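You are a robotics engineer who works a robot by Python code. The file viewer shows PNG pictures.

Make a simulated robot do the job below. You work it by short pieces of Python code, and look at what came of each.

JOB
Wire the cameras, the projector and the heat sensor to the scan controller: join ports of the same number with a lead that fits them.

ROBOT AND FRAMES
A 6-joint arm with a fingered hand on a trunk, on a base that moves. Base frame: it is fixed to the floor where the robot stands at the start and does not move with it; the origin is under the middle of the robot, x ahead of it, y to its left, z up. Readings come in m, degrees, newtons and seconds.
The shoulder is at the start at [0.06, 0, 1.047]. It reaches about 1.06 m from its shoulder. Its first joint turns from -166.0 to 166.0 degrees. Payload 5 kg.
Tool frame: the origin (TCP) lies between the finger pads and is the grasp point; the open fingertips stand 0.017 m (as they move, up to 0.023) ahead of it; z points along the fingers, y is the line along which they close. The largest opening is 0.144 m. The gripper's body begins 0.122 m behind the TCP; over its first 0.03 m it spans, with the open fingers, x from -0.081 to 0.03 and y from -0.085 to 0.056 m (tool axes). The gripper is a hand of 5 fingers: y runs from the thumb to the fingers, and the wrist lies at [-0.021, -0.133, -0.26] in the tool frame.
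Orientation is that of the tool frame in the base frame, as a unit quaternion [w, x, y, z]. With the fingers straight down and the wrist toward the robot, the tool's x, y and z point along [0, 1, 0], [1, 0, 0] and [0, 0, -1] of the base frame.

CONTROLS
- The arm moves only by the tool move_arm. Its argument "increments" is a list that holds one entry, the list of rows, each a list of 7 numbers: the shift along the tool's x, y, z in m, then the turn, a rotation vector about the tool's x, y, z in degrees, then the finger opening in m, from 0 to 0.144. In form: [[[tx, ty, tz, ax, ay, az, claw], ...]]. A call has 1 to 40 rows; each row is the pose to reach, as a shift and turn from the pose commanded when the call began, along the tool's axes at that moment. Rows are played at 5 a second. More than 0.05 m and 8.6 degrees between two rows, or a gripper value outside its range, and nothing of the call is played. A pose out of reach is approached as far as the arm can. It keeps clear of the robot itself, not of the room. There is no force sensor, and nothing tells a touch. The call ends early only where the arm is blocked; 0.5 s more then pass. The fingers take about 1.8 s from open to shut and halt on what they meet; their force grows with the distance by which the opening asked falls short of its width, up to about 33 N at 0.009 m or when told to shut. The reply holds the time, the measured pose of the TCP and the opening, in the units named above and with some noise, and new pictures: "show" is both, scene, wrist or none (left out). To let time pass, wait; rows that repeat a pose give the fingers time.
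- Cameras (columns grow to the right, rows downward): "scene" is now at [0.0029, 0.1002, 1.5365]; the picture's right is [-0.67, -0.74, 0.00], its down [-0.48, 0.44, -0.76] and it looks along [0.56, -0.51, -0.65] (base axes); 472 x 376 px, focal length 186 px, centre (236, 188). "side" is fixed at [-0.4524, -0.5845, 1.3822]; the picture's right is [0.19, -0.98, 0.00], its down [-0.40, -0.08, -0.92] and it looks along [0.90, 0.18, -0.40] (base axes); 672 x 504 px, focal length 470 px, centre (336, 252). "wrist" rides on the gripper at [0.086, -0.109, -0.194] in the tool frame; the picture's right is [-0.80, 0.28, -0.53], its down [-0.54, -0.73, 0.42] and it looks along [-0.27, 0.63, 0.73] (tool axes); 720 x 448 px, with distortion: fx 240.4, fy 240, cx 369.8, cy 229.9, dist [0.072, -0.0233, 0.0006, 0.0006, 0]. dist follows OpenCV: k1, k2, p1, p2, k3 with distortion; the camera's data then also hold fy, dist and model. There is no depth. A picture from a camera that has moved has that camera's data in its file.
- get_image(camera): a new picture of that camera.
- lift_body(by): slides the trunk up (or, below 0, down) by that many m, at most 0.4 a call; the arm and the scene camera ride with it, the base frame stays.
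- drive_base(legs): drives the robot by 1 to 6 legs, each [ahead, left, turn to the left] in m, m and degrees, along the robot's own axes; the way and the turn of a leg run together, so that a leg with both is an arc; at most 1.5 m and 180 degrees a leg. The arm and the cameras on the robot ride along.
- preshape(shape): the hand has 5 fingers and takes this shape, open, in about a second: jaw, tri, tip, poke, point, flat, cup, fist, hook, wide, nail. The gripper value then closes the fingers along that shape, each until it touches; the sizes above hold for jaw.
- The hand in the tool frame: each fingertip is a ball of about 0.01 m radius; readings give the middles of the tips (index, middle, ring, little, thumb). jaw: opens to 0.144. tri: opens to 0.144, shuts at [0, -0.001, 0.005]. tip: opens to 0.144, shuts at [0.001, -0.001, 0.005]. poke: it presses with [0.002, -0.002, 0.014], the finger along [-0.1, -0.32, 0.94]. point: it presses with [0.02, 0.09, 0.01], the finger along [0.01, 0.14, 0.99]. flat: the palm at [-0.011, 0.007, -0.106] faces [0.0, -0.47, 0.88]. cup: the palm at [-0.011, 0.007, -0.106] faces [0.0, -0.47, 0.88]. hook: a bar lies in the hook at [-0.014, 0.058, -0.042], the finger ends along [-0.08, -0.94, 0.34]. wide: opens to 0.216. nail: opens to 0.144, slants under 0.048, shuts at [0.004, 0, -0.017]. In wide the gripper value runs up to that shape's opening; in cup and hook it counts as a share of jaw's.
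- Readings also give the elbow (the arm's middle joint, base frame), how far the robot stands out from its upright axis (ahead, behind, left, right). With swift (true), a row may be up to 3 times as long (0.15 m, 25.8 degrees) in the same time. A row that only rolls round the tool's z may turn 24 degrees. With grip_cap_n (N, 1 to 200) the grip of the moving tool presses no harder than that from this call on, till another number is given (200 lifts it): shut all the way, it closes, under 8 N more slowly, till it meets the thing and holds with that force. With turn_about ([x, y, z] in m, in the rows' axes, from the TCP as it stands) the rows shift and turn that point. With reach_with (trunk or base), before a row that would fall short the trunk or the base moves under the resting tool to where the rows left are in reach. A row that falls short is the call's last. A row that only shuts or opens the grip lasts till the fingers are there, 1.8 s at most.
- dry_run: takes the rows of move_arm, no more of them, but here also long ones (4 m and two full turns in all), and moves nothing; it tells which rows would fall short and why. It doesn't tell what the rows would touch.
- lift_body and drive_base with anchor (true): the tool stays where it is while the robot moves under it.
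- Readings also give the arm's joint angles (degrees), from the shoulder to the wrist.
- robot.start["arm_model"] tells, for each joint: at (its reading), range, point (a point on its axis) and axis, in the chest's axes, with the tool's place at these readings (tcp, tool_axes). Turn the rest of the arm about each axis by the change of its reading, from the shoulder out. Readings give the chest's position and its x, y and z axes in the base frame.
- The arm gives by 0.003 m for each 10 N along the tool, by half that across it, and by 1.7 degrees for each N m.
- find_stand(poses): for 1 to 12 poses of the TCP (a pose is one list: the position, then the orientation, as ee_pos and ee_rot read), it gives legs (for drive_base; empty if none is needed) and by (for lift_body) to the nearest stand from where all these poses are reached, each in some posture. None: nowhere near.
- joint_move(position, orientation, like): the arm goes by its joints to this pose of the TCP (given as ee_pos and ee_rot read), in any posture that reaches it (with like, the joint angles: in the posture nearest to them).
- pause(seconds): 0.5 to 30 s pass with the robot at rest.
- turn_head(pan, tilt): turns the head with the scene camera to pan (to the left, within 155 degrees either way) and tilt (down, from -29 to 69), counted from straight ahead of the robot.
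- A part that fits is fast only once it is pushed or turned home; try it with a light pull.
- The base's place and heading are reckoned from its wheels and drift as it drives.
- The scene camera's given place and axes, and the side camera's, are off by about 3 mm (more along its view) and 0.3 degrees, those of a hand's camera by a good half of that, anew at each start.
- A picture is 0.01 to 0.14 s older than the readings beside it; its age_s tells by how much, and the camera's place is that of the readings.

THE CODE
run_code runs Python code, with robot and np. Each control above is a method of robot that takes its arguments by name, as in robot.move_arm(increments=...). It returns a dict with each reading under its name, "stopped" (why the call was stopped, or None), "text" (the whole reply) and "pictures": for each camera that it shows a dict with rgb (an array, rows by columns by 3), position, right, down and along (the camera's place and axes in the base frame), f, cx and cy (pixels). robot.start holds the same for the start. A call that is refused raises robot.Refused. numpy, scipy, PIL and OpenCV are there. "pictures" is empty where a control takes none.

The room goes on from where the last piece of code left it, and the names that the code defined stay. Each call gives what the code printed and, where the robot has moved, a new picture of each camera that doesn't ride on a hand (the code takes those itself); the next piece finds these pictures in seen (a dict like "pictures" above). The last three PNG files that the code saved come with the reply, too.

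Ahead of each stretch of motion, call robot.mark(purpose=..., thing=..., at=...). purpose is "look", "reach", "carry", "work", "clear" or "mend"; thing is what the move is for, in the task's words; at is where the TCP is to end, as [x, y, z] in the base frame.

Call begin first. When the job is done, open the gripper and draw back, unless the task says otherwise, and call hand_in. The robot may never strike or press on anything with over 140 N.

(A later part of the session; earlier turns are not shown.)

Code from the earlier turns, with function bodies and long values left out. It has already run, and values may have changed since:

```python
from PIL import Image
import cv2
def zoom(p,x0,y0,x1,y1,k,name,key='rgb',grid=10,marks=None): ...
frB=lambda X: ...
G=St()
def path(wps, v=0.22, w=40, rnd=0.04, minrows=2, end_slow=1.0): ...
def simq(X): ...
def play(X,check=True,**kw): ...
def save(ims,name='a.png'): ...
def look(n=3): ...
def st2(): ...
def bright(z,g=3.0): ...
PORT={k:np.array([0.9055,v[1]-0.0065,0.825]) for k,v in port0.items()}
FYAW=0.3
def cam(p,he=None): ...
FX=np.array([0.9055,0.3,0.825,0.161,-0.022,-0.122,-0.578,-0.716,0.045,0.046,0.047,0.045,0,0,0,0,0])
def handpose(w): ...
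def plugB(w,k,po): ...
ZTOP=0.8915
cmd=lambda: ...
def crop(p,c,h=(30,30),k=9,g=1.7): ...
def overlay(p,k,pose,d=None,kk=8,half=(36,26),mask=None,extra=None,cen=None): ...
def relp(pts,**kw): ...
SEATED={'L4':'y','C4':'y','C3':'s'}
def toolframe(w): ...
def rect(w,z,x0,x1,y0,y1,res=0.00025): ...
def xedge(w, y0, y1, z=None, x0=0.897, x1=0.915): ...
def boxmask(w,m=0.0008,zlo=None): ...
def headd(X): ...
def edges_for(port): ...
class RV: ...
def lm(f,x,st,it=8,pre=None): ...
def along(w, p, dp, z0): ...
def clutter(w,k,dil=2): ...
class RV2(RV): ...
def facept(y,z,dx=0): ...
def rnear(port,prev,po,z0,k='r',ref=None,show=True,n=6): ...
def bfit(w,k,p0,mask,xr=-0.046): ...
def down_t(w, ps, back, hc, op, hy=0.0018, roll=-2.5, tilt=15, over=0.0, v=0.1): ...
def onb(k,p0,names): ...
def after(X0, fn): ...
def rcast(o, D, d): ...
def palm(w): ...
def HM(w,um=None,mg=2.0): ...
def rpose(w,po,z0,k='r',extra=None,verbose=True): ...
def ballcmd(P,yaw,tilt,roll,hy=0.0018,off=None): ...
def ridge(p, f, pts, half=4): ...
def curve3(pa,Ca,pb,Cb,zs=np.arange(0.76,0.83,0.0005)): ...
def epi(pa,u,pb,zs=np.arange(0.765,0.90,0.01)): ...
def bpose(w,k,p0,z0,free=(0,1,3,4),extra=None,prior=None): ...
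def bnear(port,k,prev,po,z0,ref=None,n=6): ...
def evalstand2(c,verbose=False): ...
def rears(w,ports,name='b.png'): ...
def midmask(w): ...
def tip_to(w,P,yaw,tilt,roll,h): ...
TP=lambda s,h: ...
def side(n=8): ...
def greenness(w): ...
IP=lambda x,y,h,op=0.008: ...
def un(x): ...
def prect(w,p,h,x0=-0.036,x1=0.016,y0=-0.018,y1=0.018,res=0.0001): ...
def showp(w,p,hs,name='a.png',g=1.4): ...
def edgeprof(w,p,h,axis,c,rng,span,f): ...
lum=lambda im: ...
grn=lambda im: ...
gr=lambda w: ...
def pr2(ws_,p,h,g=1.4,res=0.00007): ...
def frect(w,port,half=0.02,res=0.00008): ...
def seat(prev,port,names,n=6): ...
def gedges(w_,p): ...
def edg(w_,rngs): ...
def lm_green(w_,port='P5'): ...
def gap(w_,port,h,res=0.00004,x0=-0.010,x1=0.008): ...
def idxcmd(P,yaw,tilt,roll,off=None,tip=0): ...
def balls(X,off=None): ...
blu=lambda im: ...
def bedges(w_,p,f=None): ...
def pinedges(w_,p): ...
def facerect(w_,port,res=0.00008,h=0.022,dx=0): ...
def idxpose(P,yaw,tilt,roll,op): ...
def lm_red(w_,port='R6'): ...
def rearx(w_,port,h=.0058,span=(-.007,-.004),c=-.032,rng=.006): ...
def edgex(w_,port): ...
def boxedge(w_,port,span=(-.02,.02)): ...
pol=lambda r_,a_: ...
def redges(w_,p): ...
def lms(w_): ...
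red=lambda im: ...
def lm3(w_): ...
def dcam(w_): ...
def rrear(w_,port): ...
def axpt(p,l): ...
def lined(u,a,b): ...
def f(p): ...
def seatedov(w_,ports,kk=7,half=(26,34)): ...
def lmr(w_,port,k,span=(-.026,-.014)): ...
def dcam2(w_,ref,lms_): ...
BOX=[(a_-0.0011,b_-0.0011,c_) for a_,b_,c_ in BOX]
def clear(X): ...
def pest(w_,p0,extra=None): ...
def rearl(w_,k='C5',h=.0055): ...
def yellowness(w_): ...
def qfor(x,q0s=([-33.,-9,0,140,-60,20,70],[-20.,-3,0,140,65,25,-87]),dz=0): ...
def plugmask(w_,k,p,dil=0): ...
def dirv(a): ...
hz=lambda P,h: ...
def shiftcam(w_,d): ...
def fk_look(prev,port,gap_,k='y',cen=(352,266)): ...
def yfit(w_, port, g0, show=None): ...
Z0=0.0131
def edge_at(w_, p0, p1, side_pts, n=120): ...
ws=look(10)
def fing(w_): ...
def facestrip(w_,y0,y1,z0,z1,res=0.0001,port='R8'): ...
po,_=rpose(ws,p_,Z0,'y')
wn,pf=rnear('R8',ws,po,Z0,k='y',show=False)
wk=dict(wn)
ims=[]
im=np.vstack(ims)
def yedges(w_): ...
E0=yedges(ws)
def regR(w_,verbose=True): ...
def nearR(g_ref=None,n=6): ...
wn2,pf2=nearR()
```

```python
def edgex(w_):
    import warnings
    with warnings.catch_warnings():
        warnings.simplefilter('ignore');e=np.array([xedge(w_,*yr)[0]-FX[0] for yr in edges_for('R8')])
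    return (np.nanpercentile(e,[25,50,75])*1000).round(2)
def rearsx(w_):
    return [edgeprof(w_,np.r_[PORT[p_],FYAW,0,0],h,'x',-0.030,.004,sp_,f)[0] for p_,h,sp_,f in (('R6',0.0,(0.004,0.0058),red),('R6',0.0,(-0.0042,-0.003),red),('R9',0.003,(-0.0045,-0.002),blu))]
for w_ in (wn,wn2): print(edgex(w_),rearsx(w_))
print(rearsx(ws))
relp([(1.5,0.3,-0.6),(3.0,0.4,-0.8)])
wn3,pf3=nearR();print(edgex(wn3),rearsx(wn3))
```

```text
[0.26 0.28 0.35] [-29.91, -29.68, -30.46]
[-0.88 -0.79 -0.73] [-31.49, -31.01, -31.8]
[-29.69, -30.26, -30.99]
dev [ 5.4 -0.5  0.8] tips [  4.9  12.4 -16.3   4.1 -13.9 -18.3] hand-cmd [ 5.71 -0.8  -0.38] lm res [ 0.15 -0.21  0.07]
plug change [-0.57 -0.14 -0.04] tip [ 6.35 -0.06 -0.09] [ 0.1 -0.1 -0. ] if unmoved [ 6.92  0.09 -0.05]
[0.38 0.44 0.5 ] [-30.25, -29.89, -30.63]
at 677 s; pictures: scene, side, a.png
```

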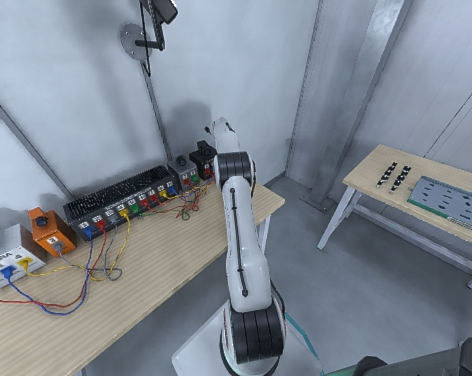

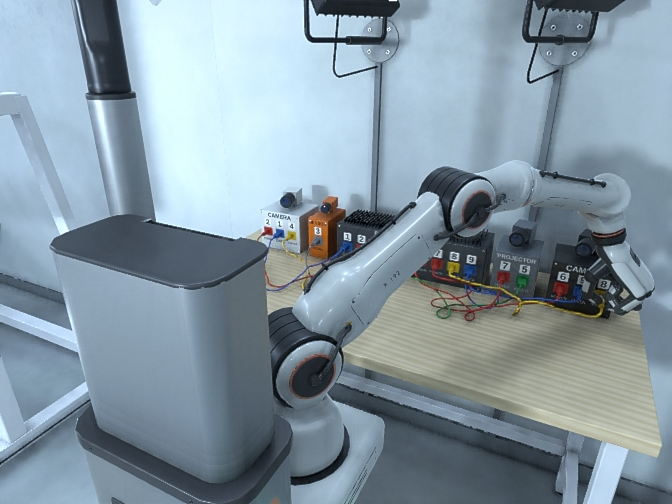

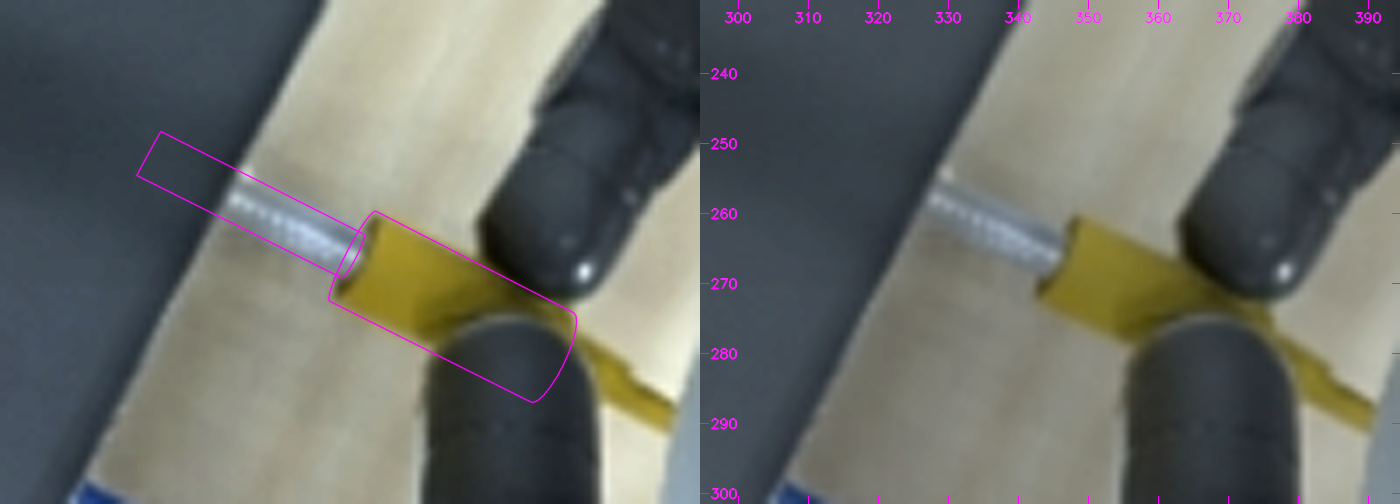

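```python
robot.mark(purpose='work',thing='yellow lead, press the plug home in port 8 of the right camera',at=frB(G.cp+[0.026,0,0.0]).tolist())
relp([(2.5,0,0),(5.5,0,0),(8.5,0,0)])
relp([(1.5,0,0),(4,0.1,0.1),(6.5,0.2,0.2),(8,0.2,0.3)],grip_cap_n=28)
wn4,pf4=nearR();print(edgex(wn4),rearsx(wn4))
```

```text
dev [ 1.3 -0.7  0.7] tips [  5.8  10.9 -16.4   1.5 -13.9 -17.9] hand-cmd [ 1.54 -1.44 -0.15] lm res [ 0.17 -0.23  0.07]
plug change [-1.49  0.32  1.04] tip [17.76  0.33  0.69] [ 0.9  0.2 -0.1] if unmoved [19.27 -0.49  0.44]
[0.24 0.26 0.3 ] [-31.06, -30.39, -31.11]
at 679 s; pictures: scene, side, a.png
```

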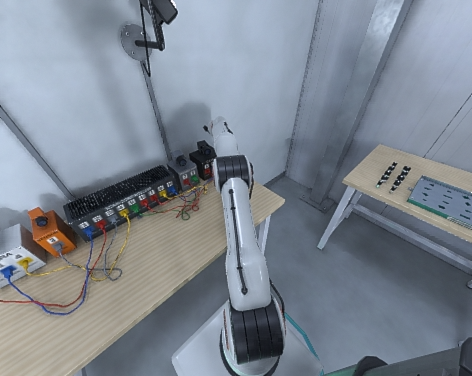

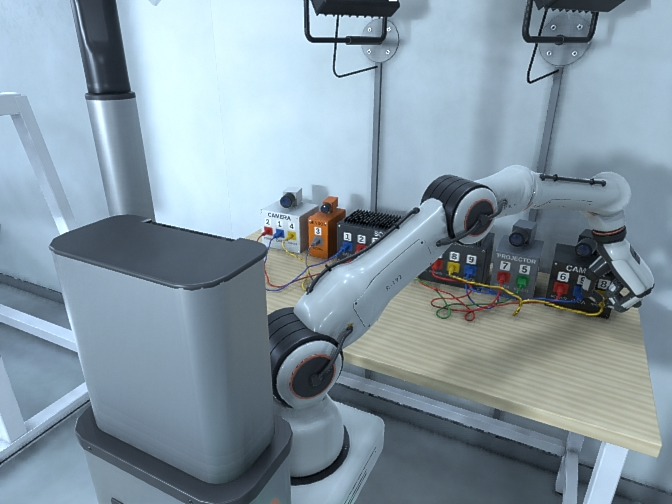

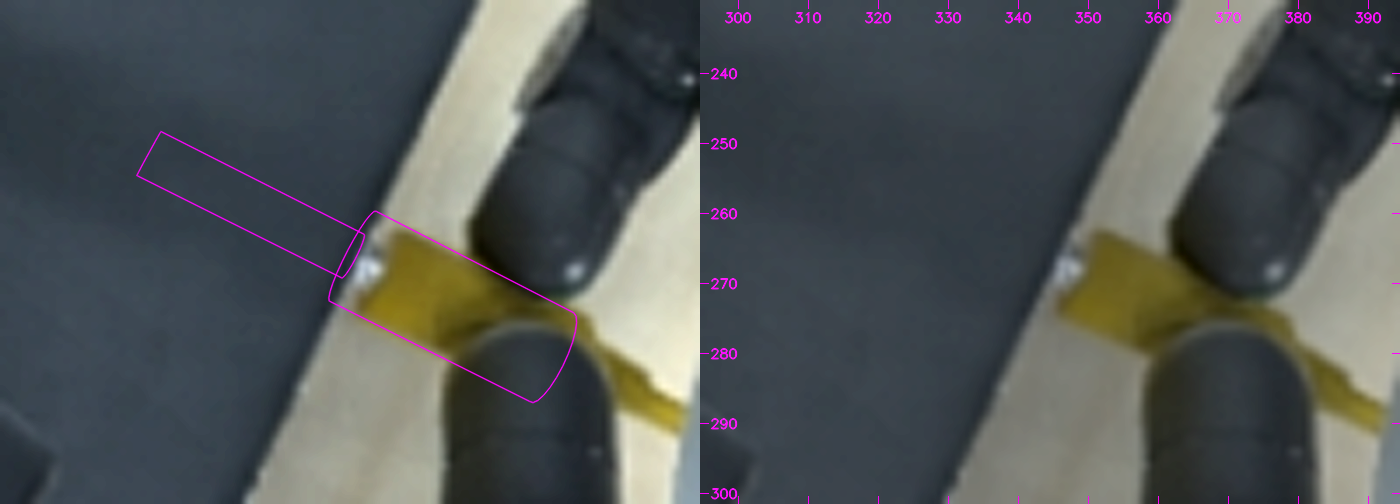

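```python
def yrect(ws_,port='R8'):
    ims=[]
    for w_ in ws_:
        xs,im=rect(w_,PORT[port][2],PORT[port][0]-0.06,PORT[port][0]+0.006,PORT[port][1]-0.016,PORT[port][1]+0.016,0.0001);im=np.ascontiguousarray(np.clip(im[::-1,::-1]*1.6,0,255).astype(np.uint8))
        for c in (160-65,160+65): cv2.line(im,(c,0),(c,660),(255,0,255),1)
        for x in range(0,60,5): cv2.line(im,(0,60+10*x),(25,60+10*x),(255,0,255),1);cv2.putText(im,str(x),(28,64+10*x),0,0.4,(255,0,255),1)
        ims.append(im[:655,:318])
    save(ims,'b.png')
relp([(0.3,0.7,0),(1.5,0.8,0)])
wn5,pf5=nearR();print(edgex(wn5),rearsx(wn5));yrect([wn3,wn4,wn5])
```

```text
dev [-0.2 -1.4  0.8] tips [  5.8  10.9 -16.4   1.5 -13.9 -17.9] hand-cmd [ 0.08 -2.06  0.04] lm res [ 0.15 -0.21  0.07]
plug change [-1.45  0.21  0.82] tip [17.83  0.29  0.81] [ 0.7  0.1 -0. ] if unmoved [19.3  -0.32  0.62]
[0.34 0.36 0.39] [-30.97, -30.35, -31.09]
at 679 s; pictures: scene, side, a.png, b.png
```

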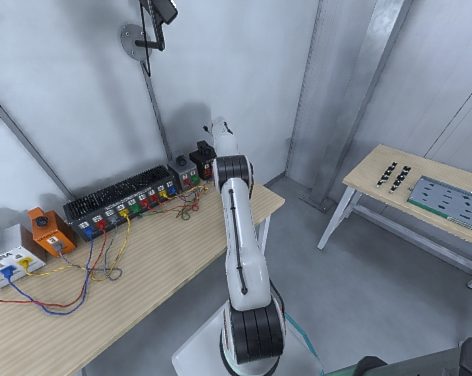

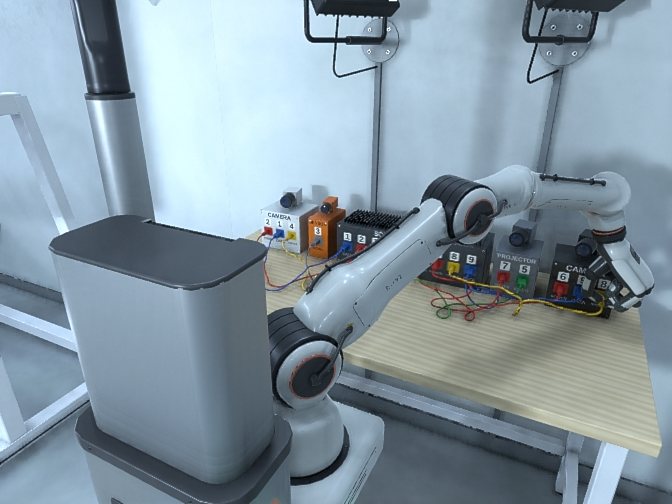

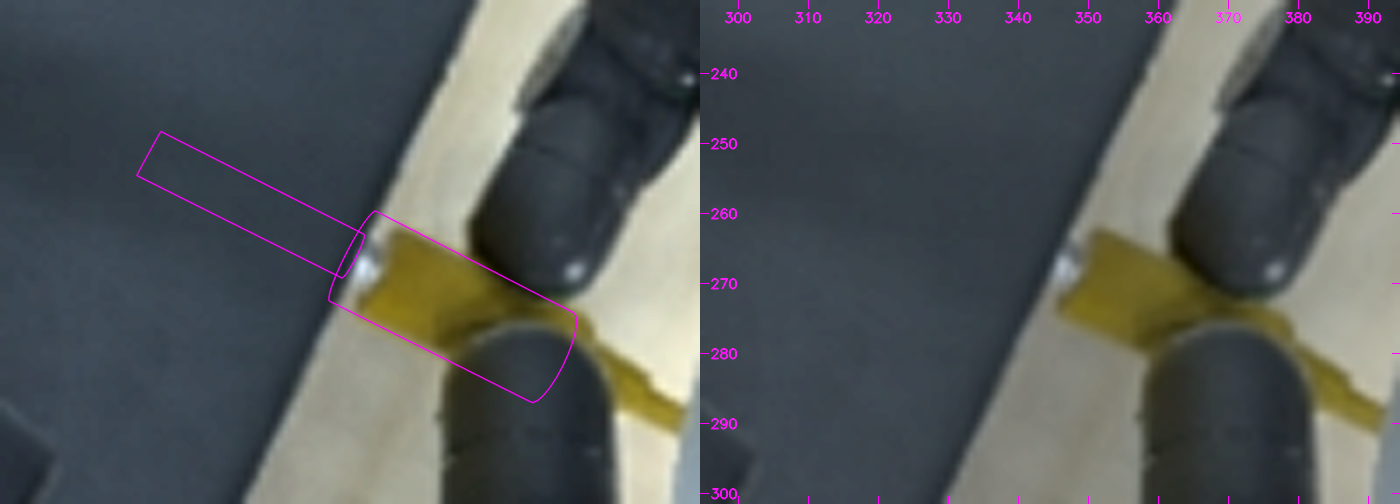

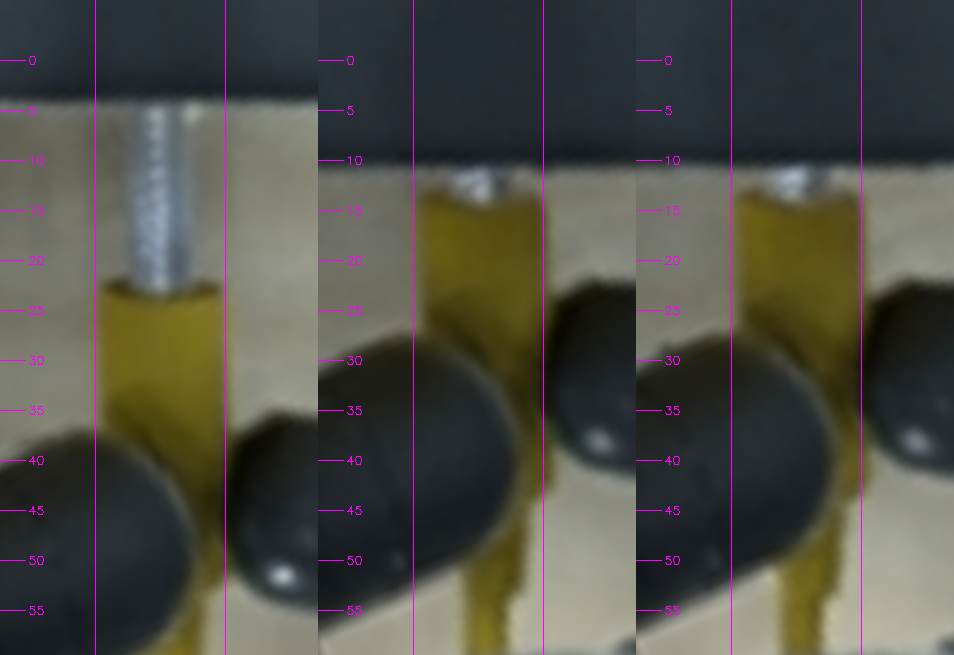

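```python
relp([(-1.0,0.8,-0.3),(-1.0,1.4,-0.6),(0.5,1.5,-0.6)])
wn6,pf6=nearR();print(edgex(wn6),rearsx(wn6));yrect([wn4,wn5,wn6])
```

```text
dev [ 0.7 -1.5  0.4] tips [  5.6  11.  -16.1   1.5 -13.9 -17.9] hand-cmd [ 0.93 -2.14  0.68] lm res [ 0.18 -0.25  0.07]
plug change [-1.41 -0.71 -1.29] tip [19.16 -0.02  0.42] [-1.1 -0.3  0.3] if unmoved [20.6   1.27  0.82]
[0.05 0.11 0.16] [-31.33, -30.72, -31.58]
at 680 s; pictures: scene, side, a.png, b.png
```

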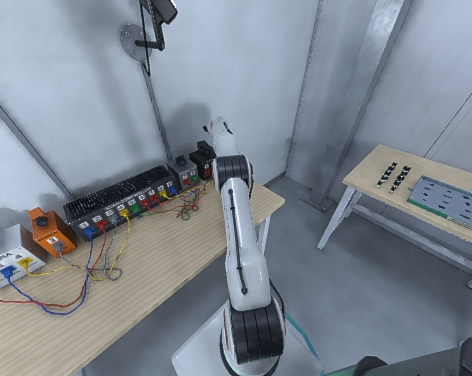

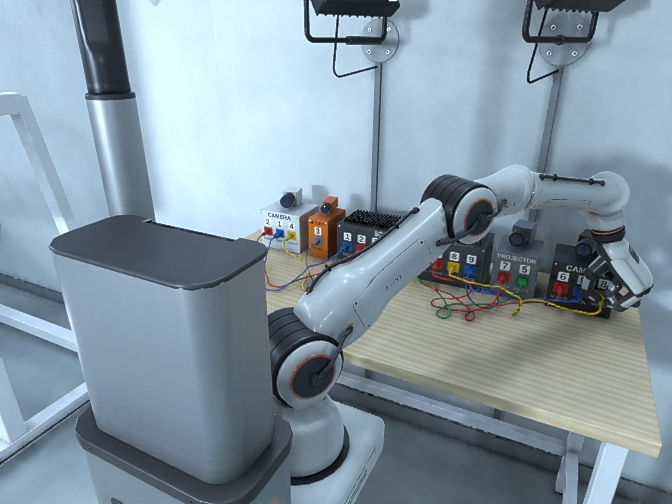

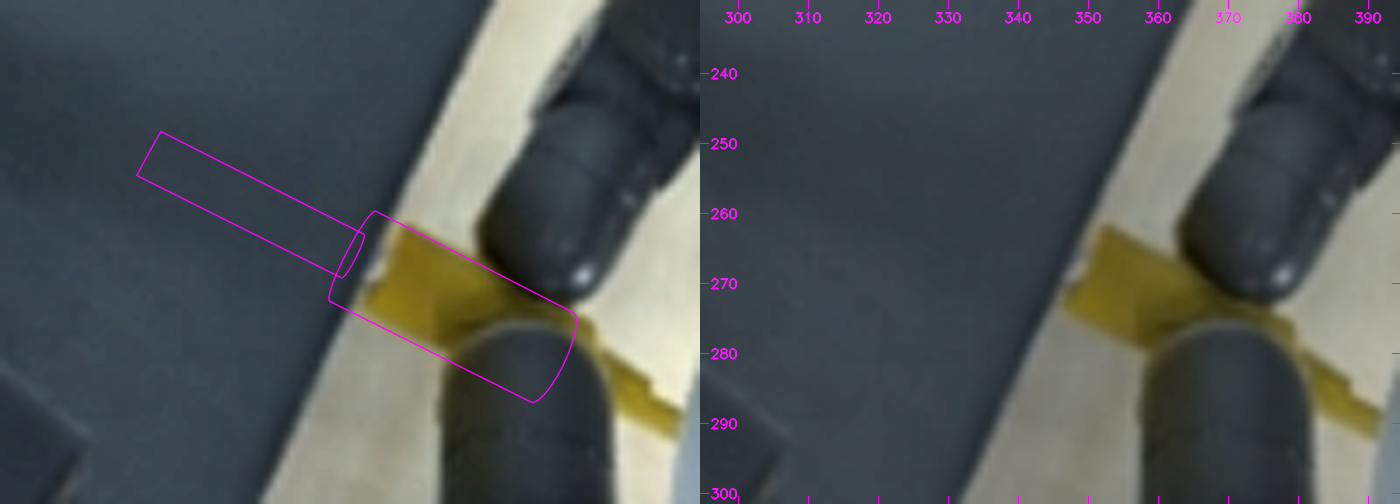

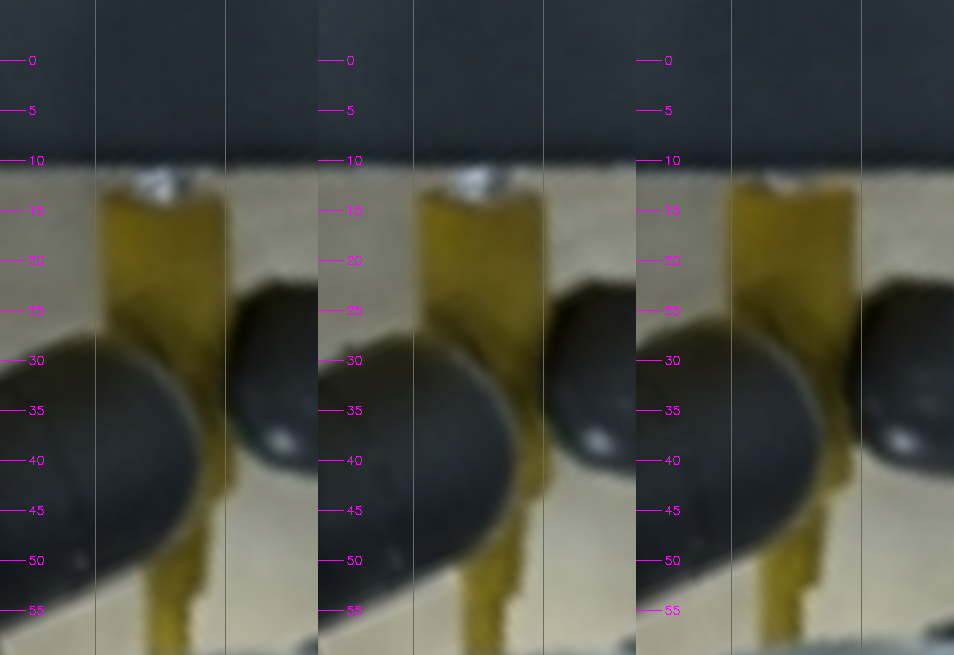

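```python
relp([(0.3,-0.6,-0.7),(1.0,-0.6,-1.0),(1.5,-0.5,0.2),(2.2,-0.5,0.7),(2.6,-0.5,0.0)])
wn7,pf7=nearR();print(edgex(wn7),rearsx(wn7));yrect([wn5,wn6,wn7])
```

```text
dev [ 0.9 -1.9  2.6] tips [  5.6  11.  -16.1   1.5 -13.9 -17.9] hand-cmd [ 1.12 -2.17  0.89] lm res [ 0.19 -0.27  0.08]
plug change [-0.67 -0.59 -0.91] tip [22.77 -0.11  0.53] [-0.6 -0.4  0.1] if unmoved [23.45  0.89  0.84]
[-0.13 -0.11 -0.02] [-31.88, -31.1, -29.12]
at 682 s; pictures: scene, side, a.png, b.png
```

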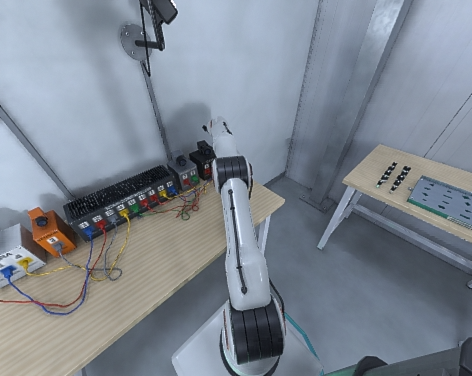

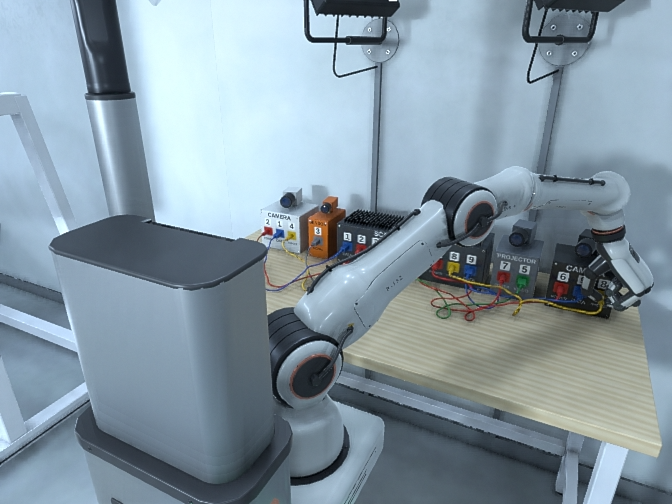

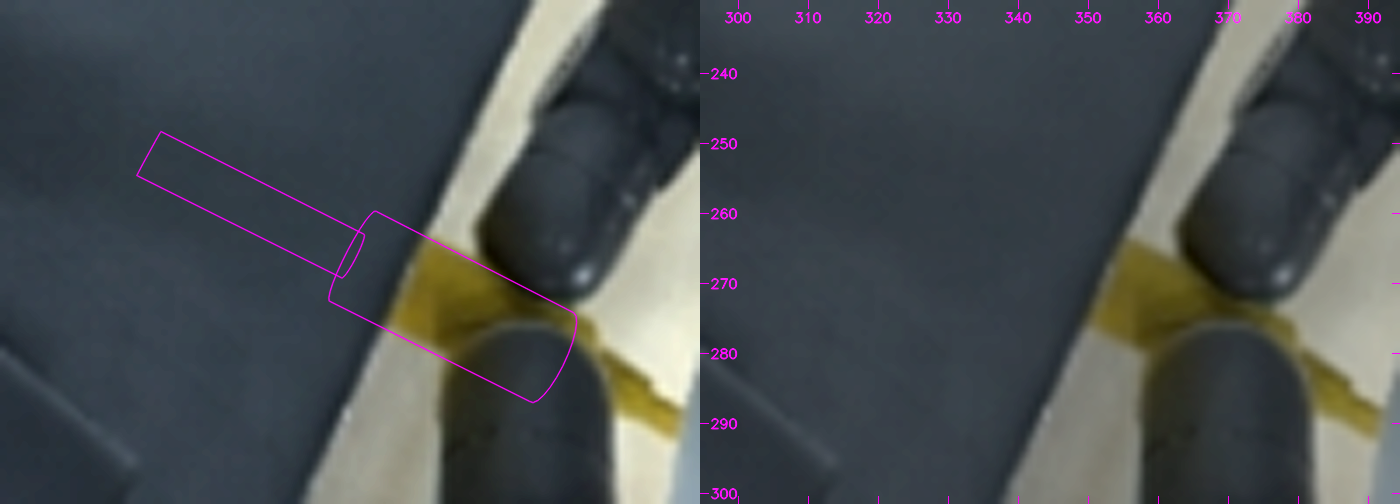

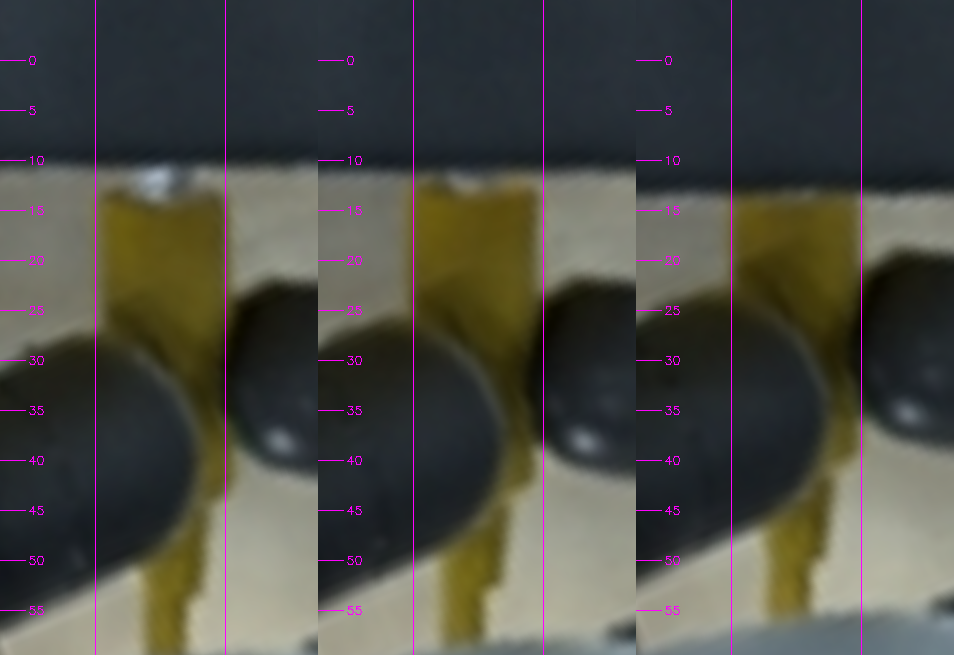

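```python
print(clear(cmd()+[0.0095-0.002,0,0,0,0,0]))
relp([(1.8,-0.1,-0.4),(3.8,-0.2,-0.5),(5.8,-0.2,0.1),(7.8,-0.2,-0.2),(9.5,-0.2,-0.3)])
wn8,pf8=nearR();print(edgex(wn8),rearsx(wn8));yrect([wn6,wn7,wn8])
Image.fromarray(crop(wn8,(350,300),(75,75),6,1.6)).save('c.png')
```

```text
[[ 5  6 11 36 87 35 33]]
no fit
dev [ 0.2 -2.   2.1] tips [  5.6  11.  -16.1   1.7 -14.3 -17.7] hand-cmd [ 0.47 -2.06  0.9 ] lm res [ 0.18 -0.26  0.08]
plug change [0. 0. 0.] tip [32.27  0.84  0.66] [ 0.2 -0.   0. ] if unmoved [32.27  0.84  0.66]
[0.   0.2  0.34] [-31.59, -31.02, -30.33]
at 683 s; pictures: scene, side, a.png, b.png, c.png
```

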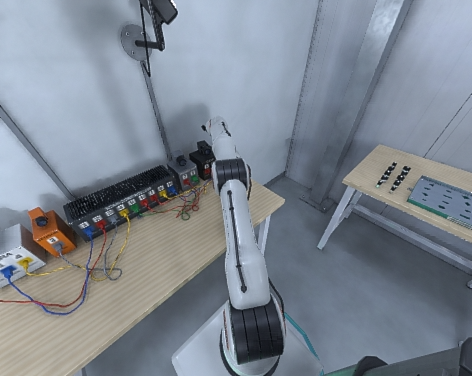

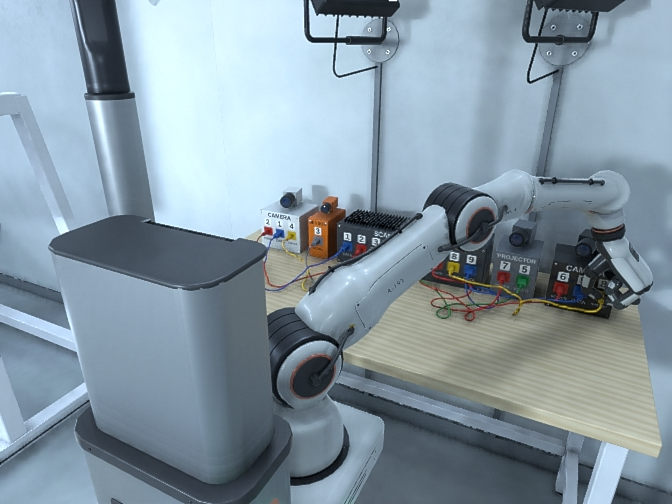

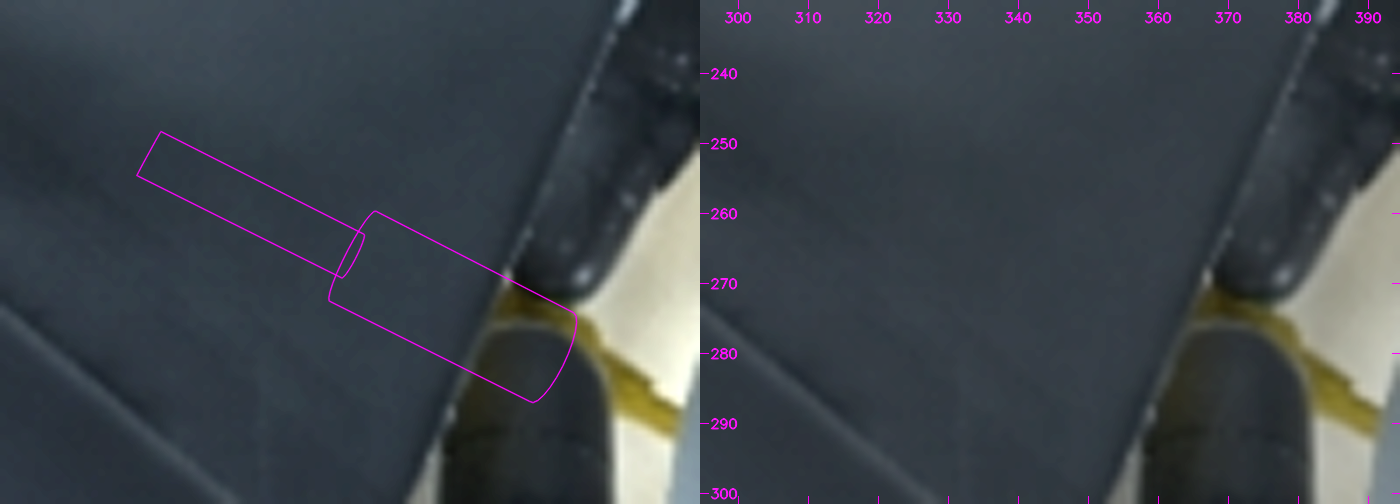

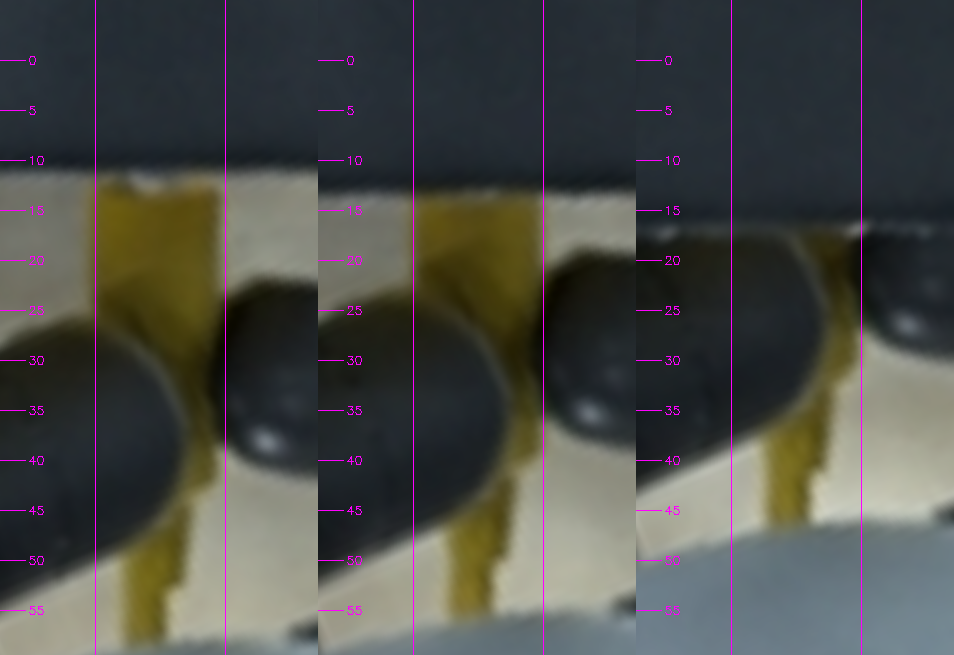

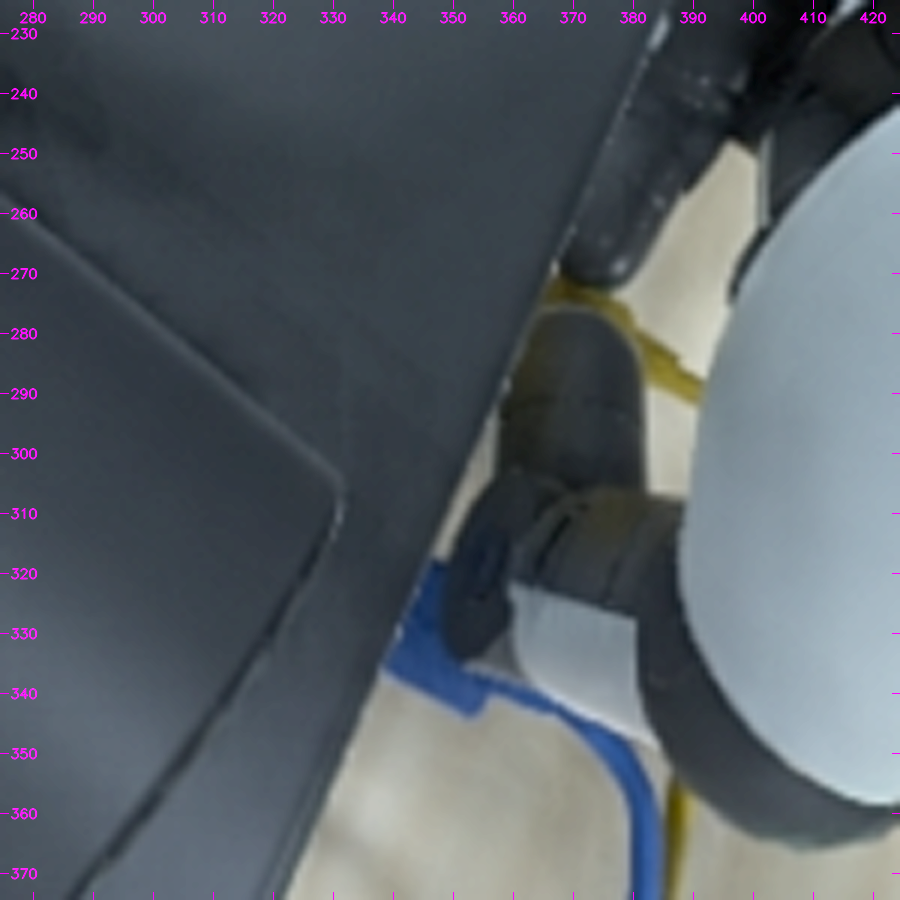

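```python
relp([(1.0,0.1,-0.3),(2.0,0.2,0.0)])
wn9,pf9=nearR();print(edgex(wn9),rearsx(wn9));yrect([wn7,wn8,wn9])
```

```text
no fit
dev [ 0.2 -1.8  1.9] tips [  5.6  11.  -16.1   1.  -13.9 -17.3] hand-cmd [ 0.46 -2.39  0.86] lm res [ 0.21 -0.29  0.08]
plug change [0. 0. 0.] tip [34.23  0.61  0.73] [0.1 0.1 0. ] if unmoved [34.23  0.61  0.73]
[-7.61  0.95  1.24] [-30.64, -29.82, -29.13]
at 684 s; pictures: scene, side, a.png, b.png
```

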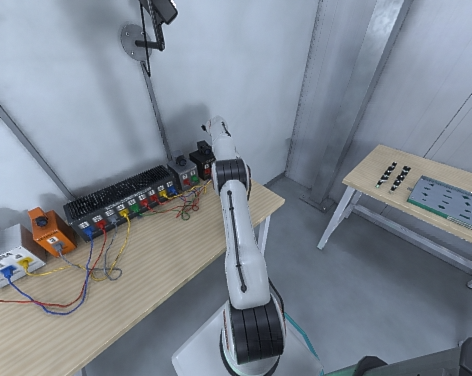

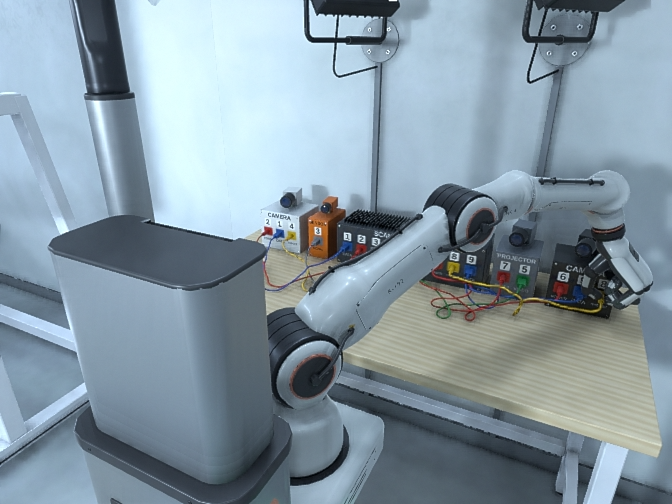

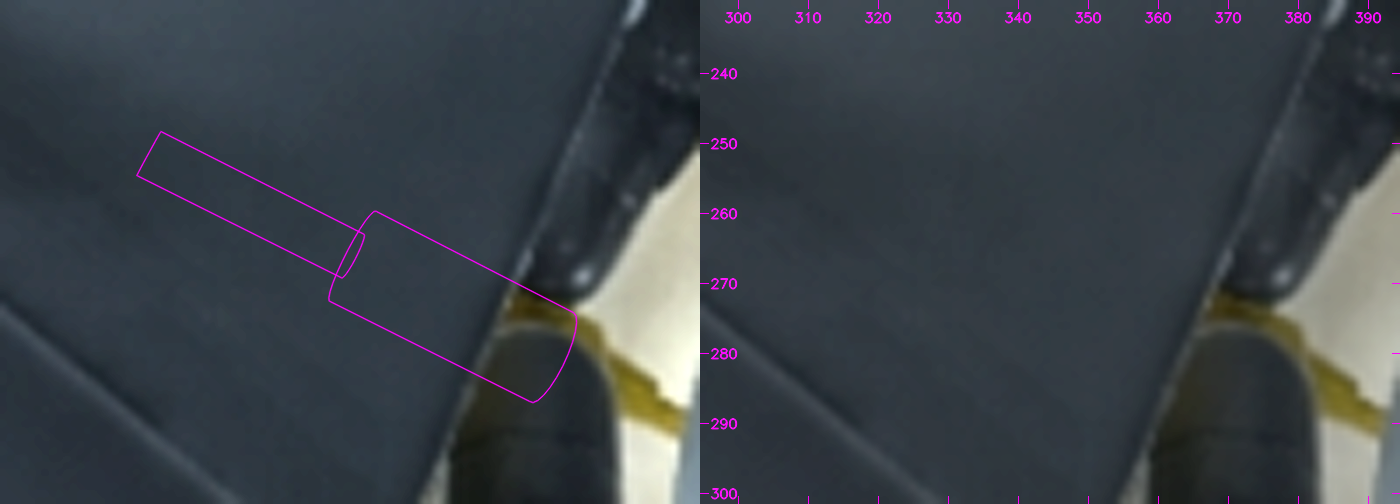

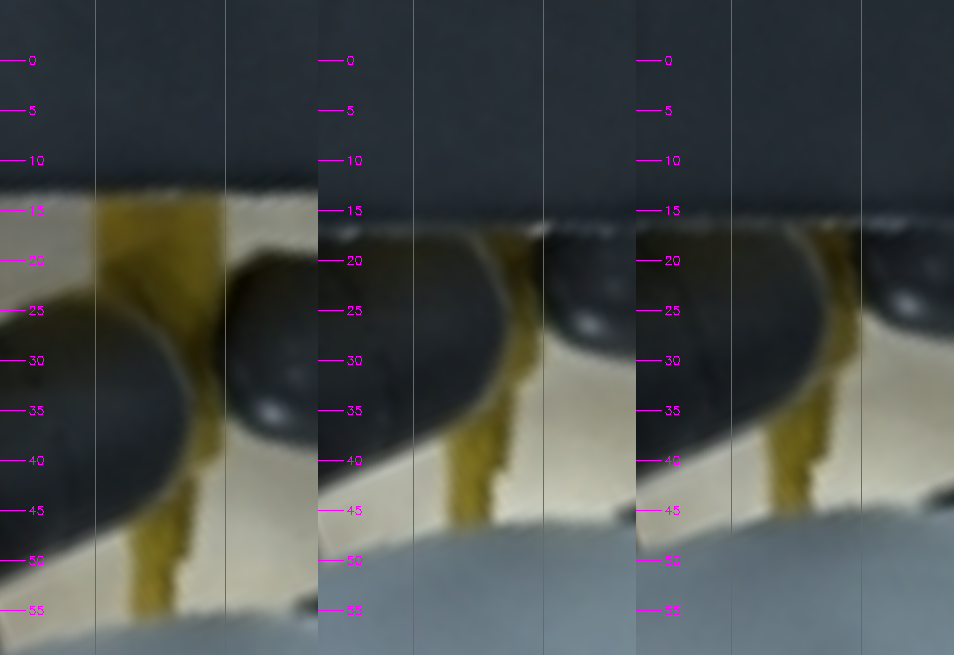

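```python
robot.mark(purpose='work',thing='yellow lead, light pull on the plug in port 8 of the right camera',at=frB(G.cp+[-0.0115,-0.001,0.0005]).tolist())
relp([(-3.5,-0.6,0.3),(-7,-1.2,0.6)])
relp([(-1.5,0,0),(-3.2,0,0),(-4.8,0,0)],grip_cap_n=4)
wn10,pf10=nearR();print(edgex(wn10),rearsx(wn10));yrect([wn8,wn9,wn10])
```

```text
dev [ 7.  -1.3  3.4] tips [  5.2  12.4 -15.9   3.9 -14.2 -18.4] hand-cmd [ 7.24 -0.89  1.34] lm res [ 0.18 -0.25  0.07]
plug change [ 0.44  0.57 -0.82] tip [29.73  1.3   1.57] [-0.4 -0.5  0.1] if unmoved [29.29  1.15  1.52]
[-10.58   0.72   0.87] [-30.98, -30.33, -31.29]
at 686 s; pictures: scene, side, a.png, b.png
```

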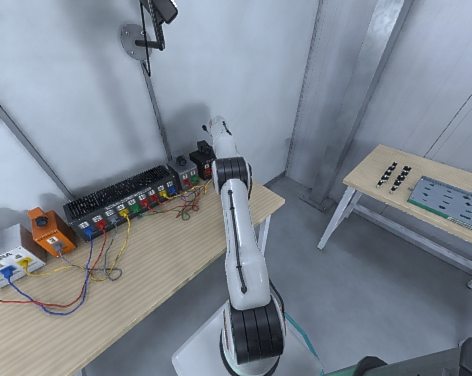

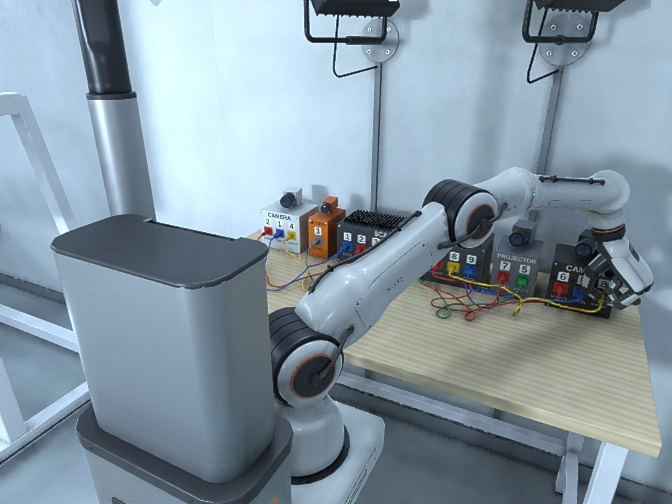

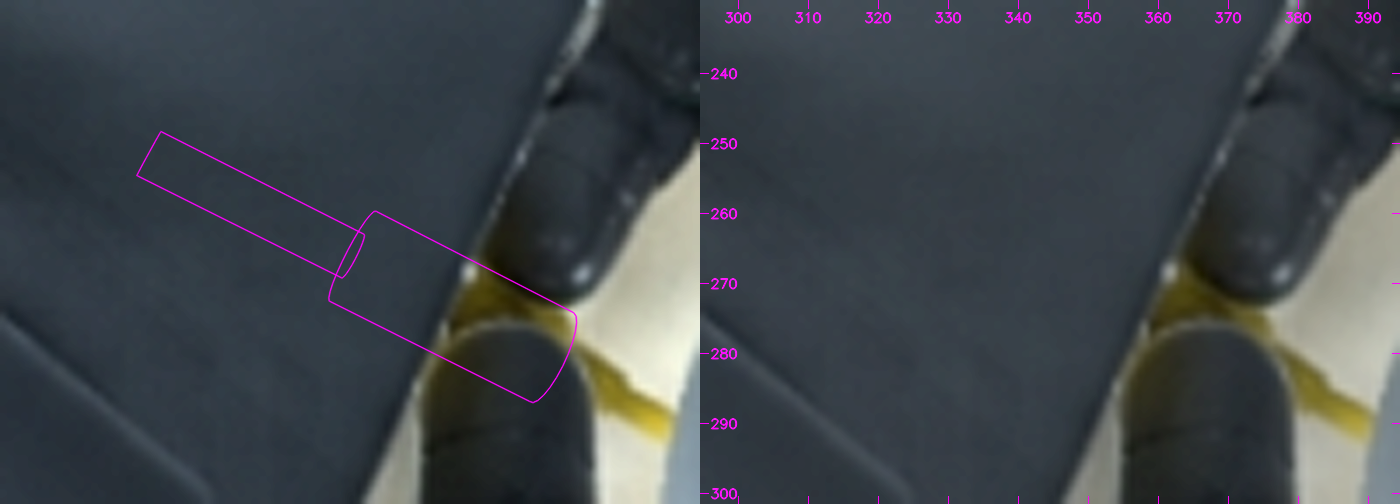

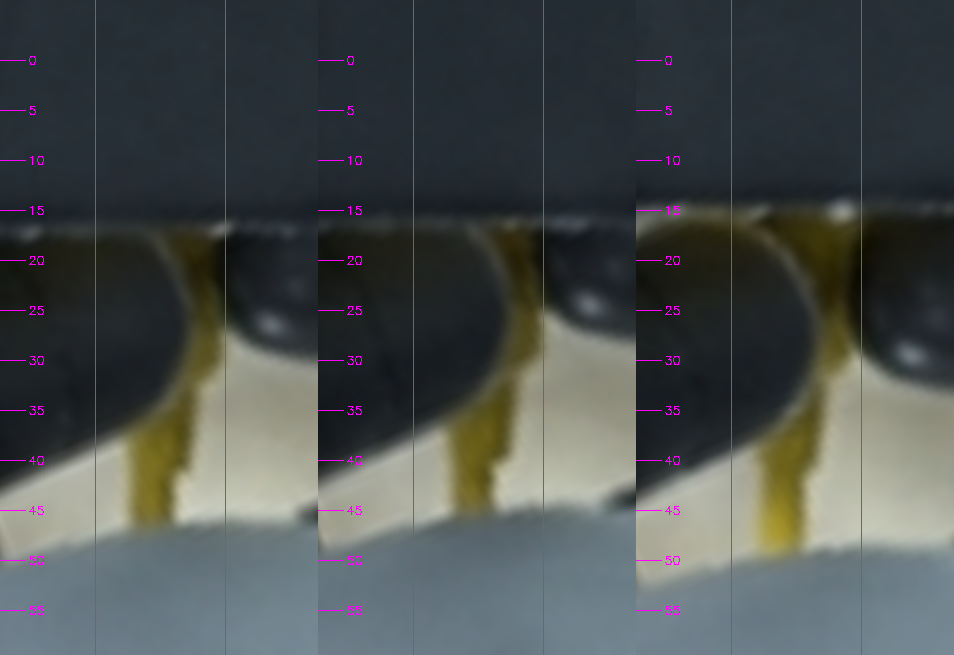

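```python
SEATED['R8']='y';c0=cmd()
X0=np.array([np.r_[c0[:3]+[0.001,0,0.001],c0[3:],0.011],np.r_[c0[:3]+[0.0005,0,0.004],c0[3:],0.014],np.r_[c0[:3]+[-0.002,0,0.013],c0[3:],0.016]])
X=after(X0,lambda:path([np.r_[c0[:3]+[-0.030,0.002,0.036],c0[3:],0.020],np.r_[0.800,-0.785,0.848,0,9,15,0.03]],v=0.14,rnd=0.02))
print(len(X),simq(X),clear(X).min(1))
robot.mark(purpose='clear',thing='yellow lead in port 8 of the right camera',at=frB(X[-1,:3]).tolist())
play(X,grip_cap_n=5)
we=look(12);we['corr']=ws['corr'].copy();st2()
rears(we,['P5','R6','R9','R8'],'b.png')
Image.fromarray(cv2.resize(bright(we['rgb'],1.3),None,fx=1.6,fy=1.6,interpolation=cv2.INTER_CUBIC)).save('a.png')
s_=side(10);Image.fromarray(bright(zoom(s_,400,240,630,350,6,None),1.2)).save('c.png')
```

```text
9 {'err': np.float64(0.0001), 'smin': np.float64(0.057), 'dq': array([1., 6., 0., 8., 1., 5., 3.]), 'q': array([ 35.,  33.,   0.,  75., -34.,  63.,  50.]), 'lo': array([ 33.,  33.,   0.,  45., -36.,  63.,  44.]), 'hi': array([ 35.,  54.,   0.,  75., -34.,  76.,  50.])} [12 13 15 19 32 55 76 88 92]
t 687.8 tcp [ 0.8055 -0.7861  0.8487] [ 0.17  8.88 14.88] dev mm [ 5.5 -1.1  0.7] [ 0.17 -0.12 -0.12] open 0.0286 tips [  2.9  25.7 -16.1   3.1 -25.3 -18.3]
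at 688 s; pictures: scene, side, b.png, a.png, c.png
```

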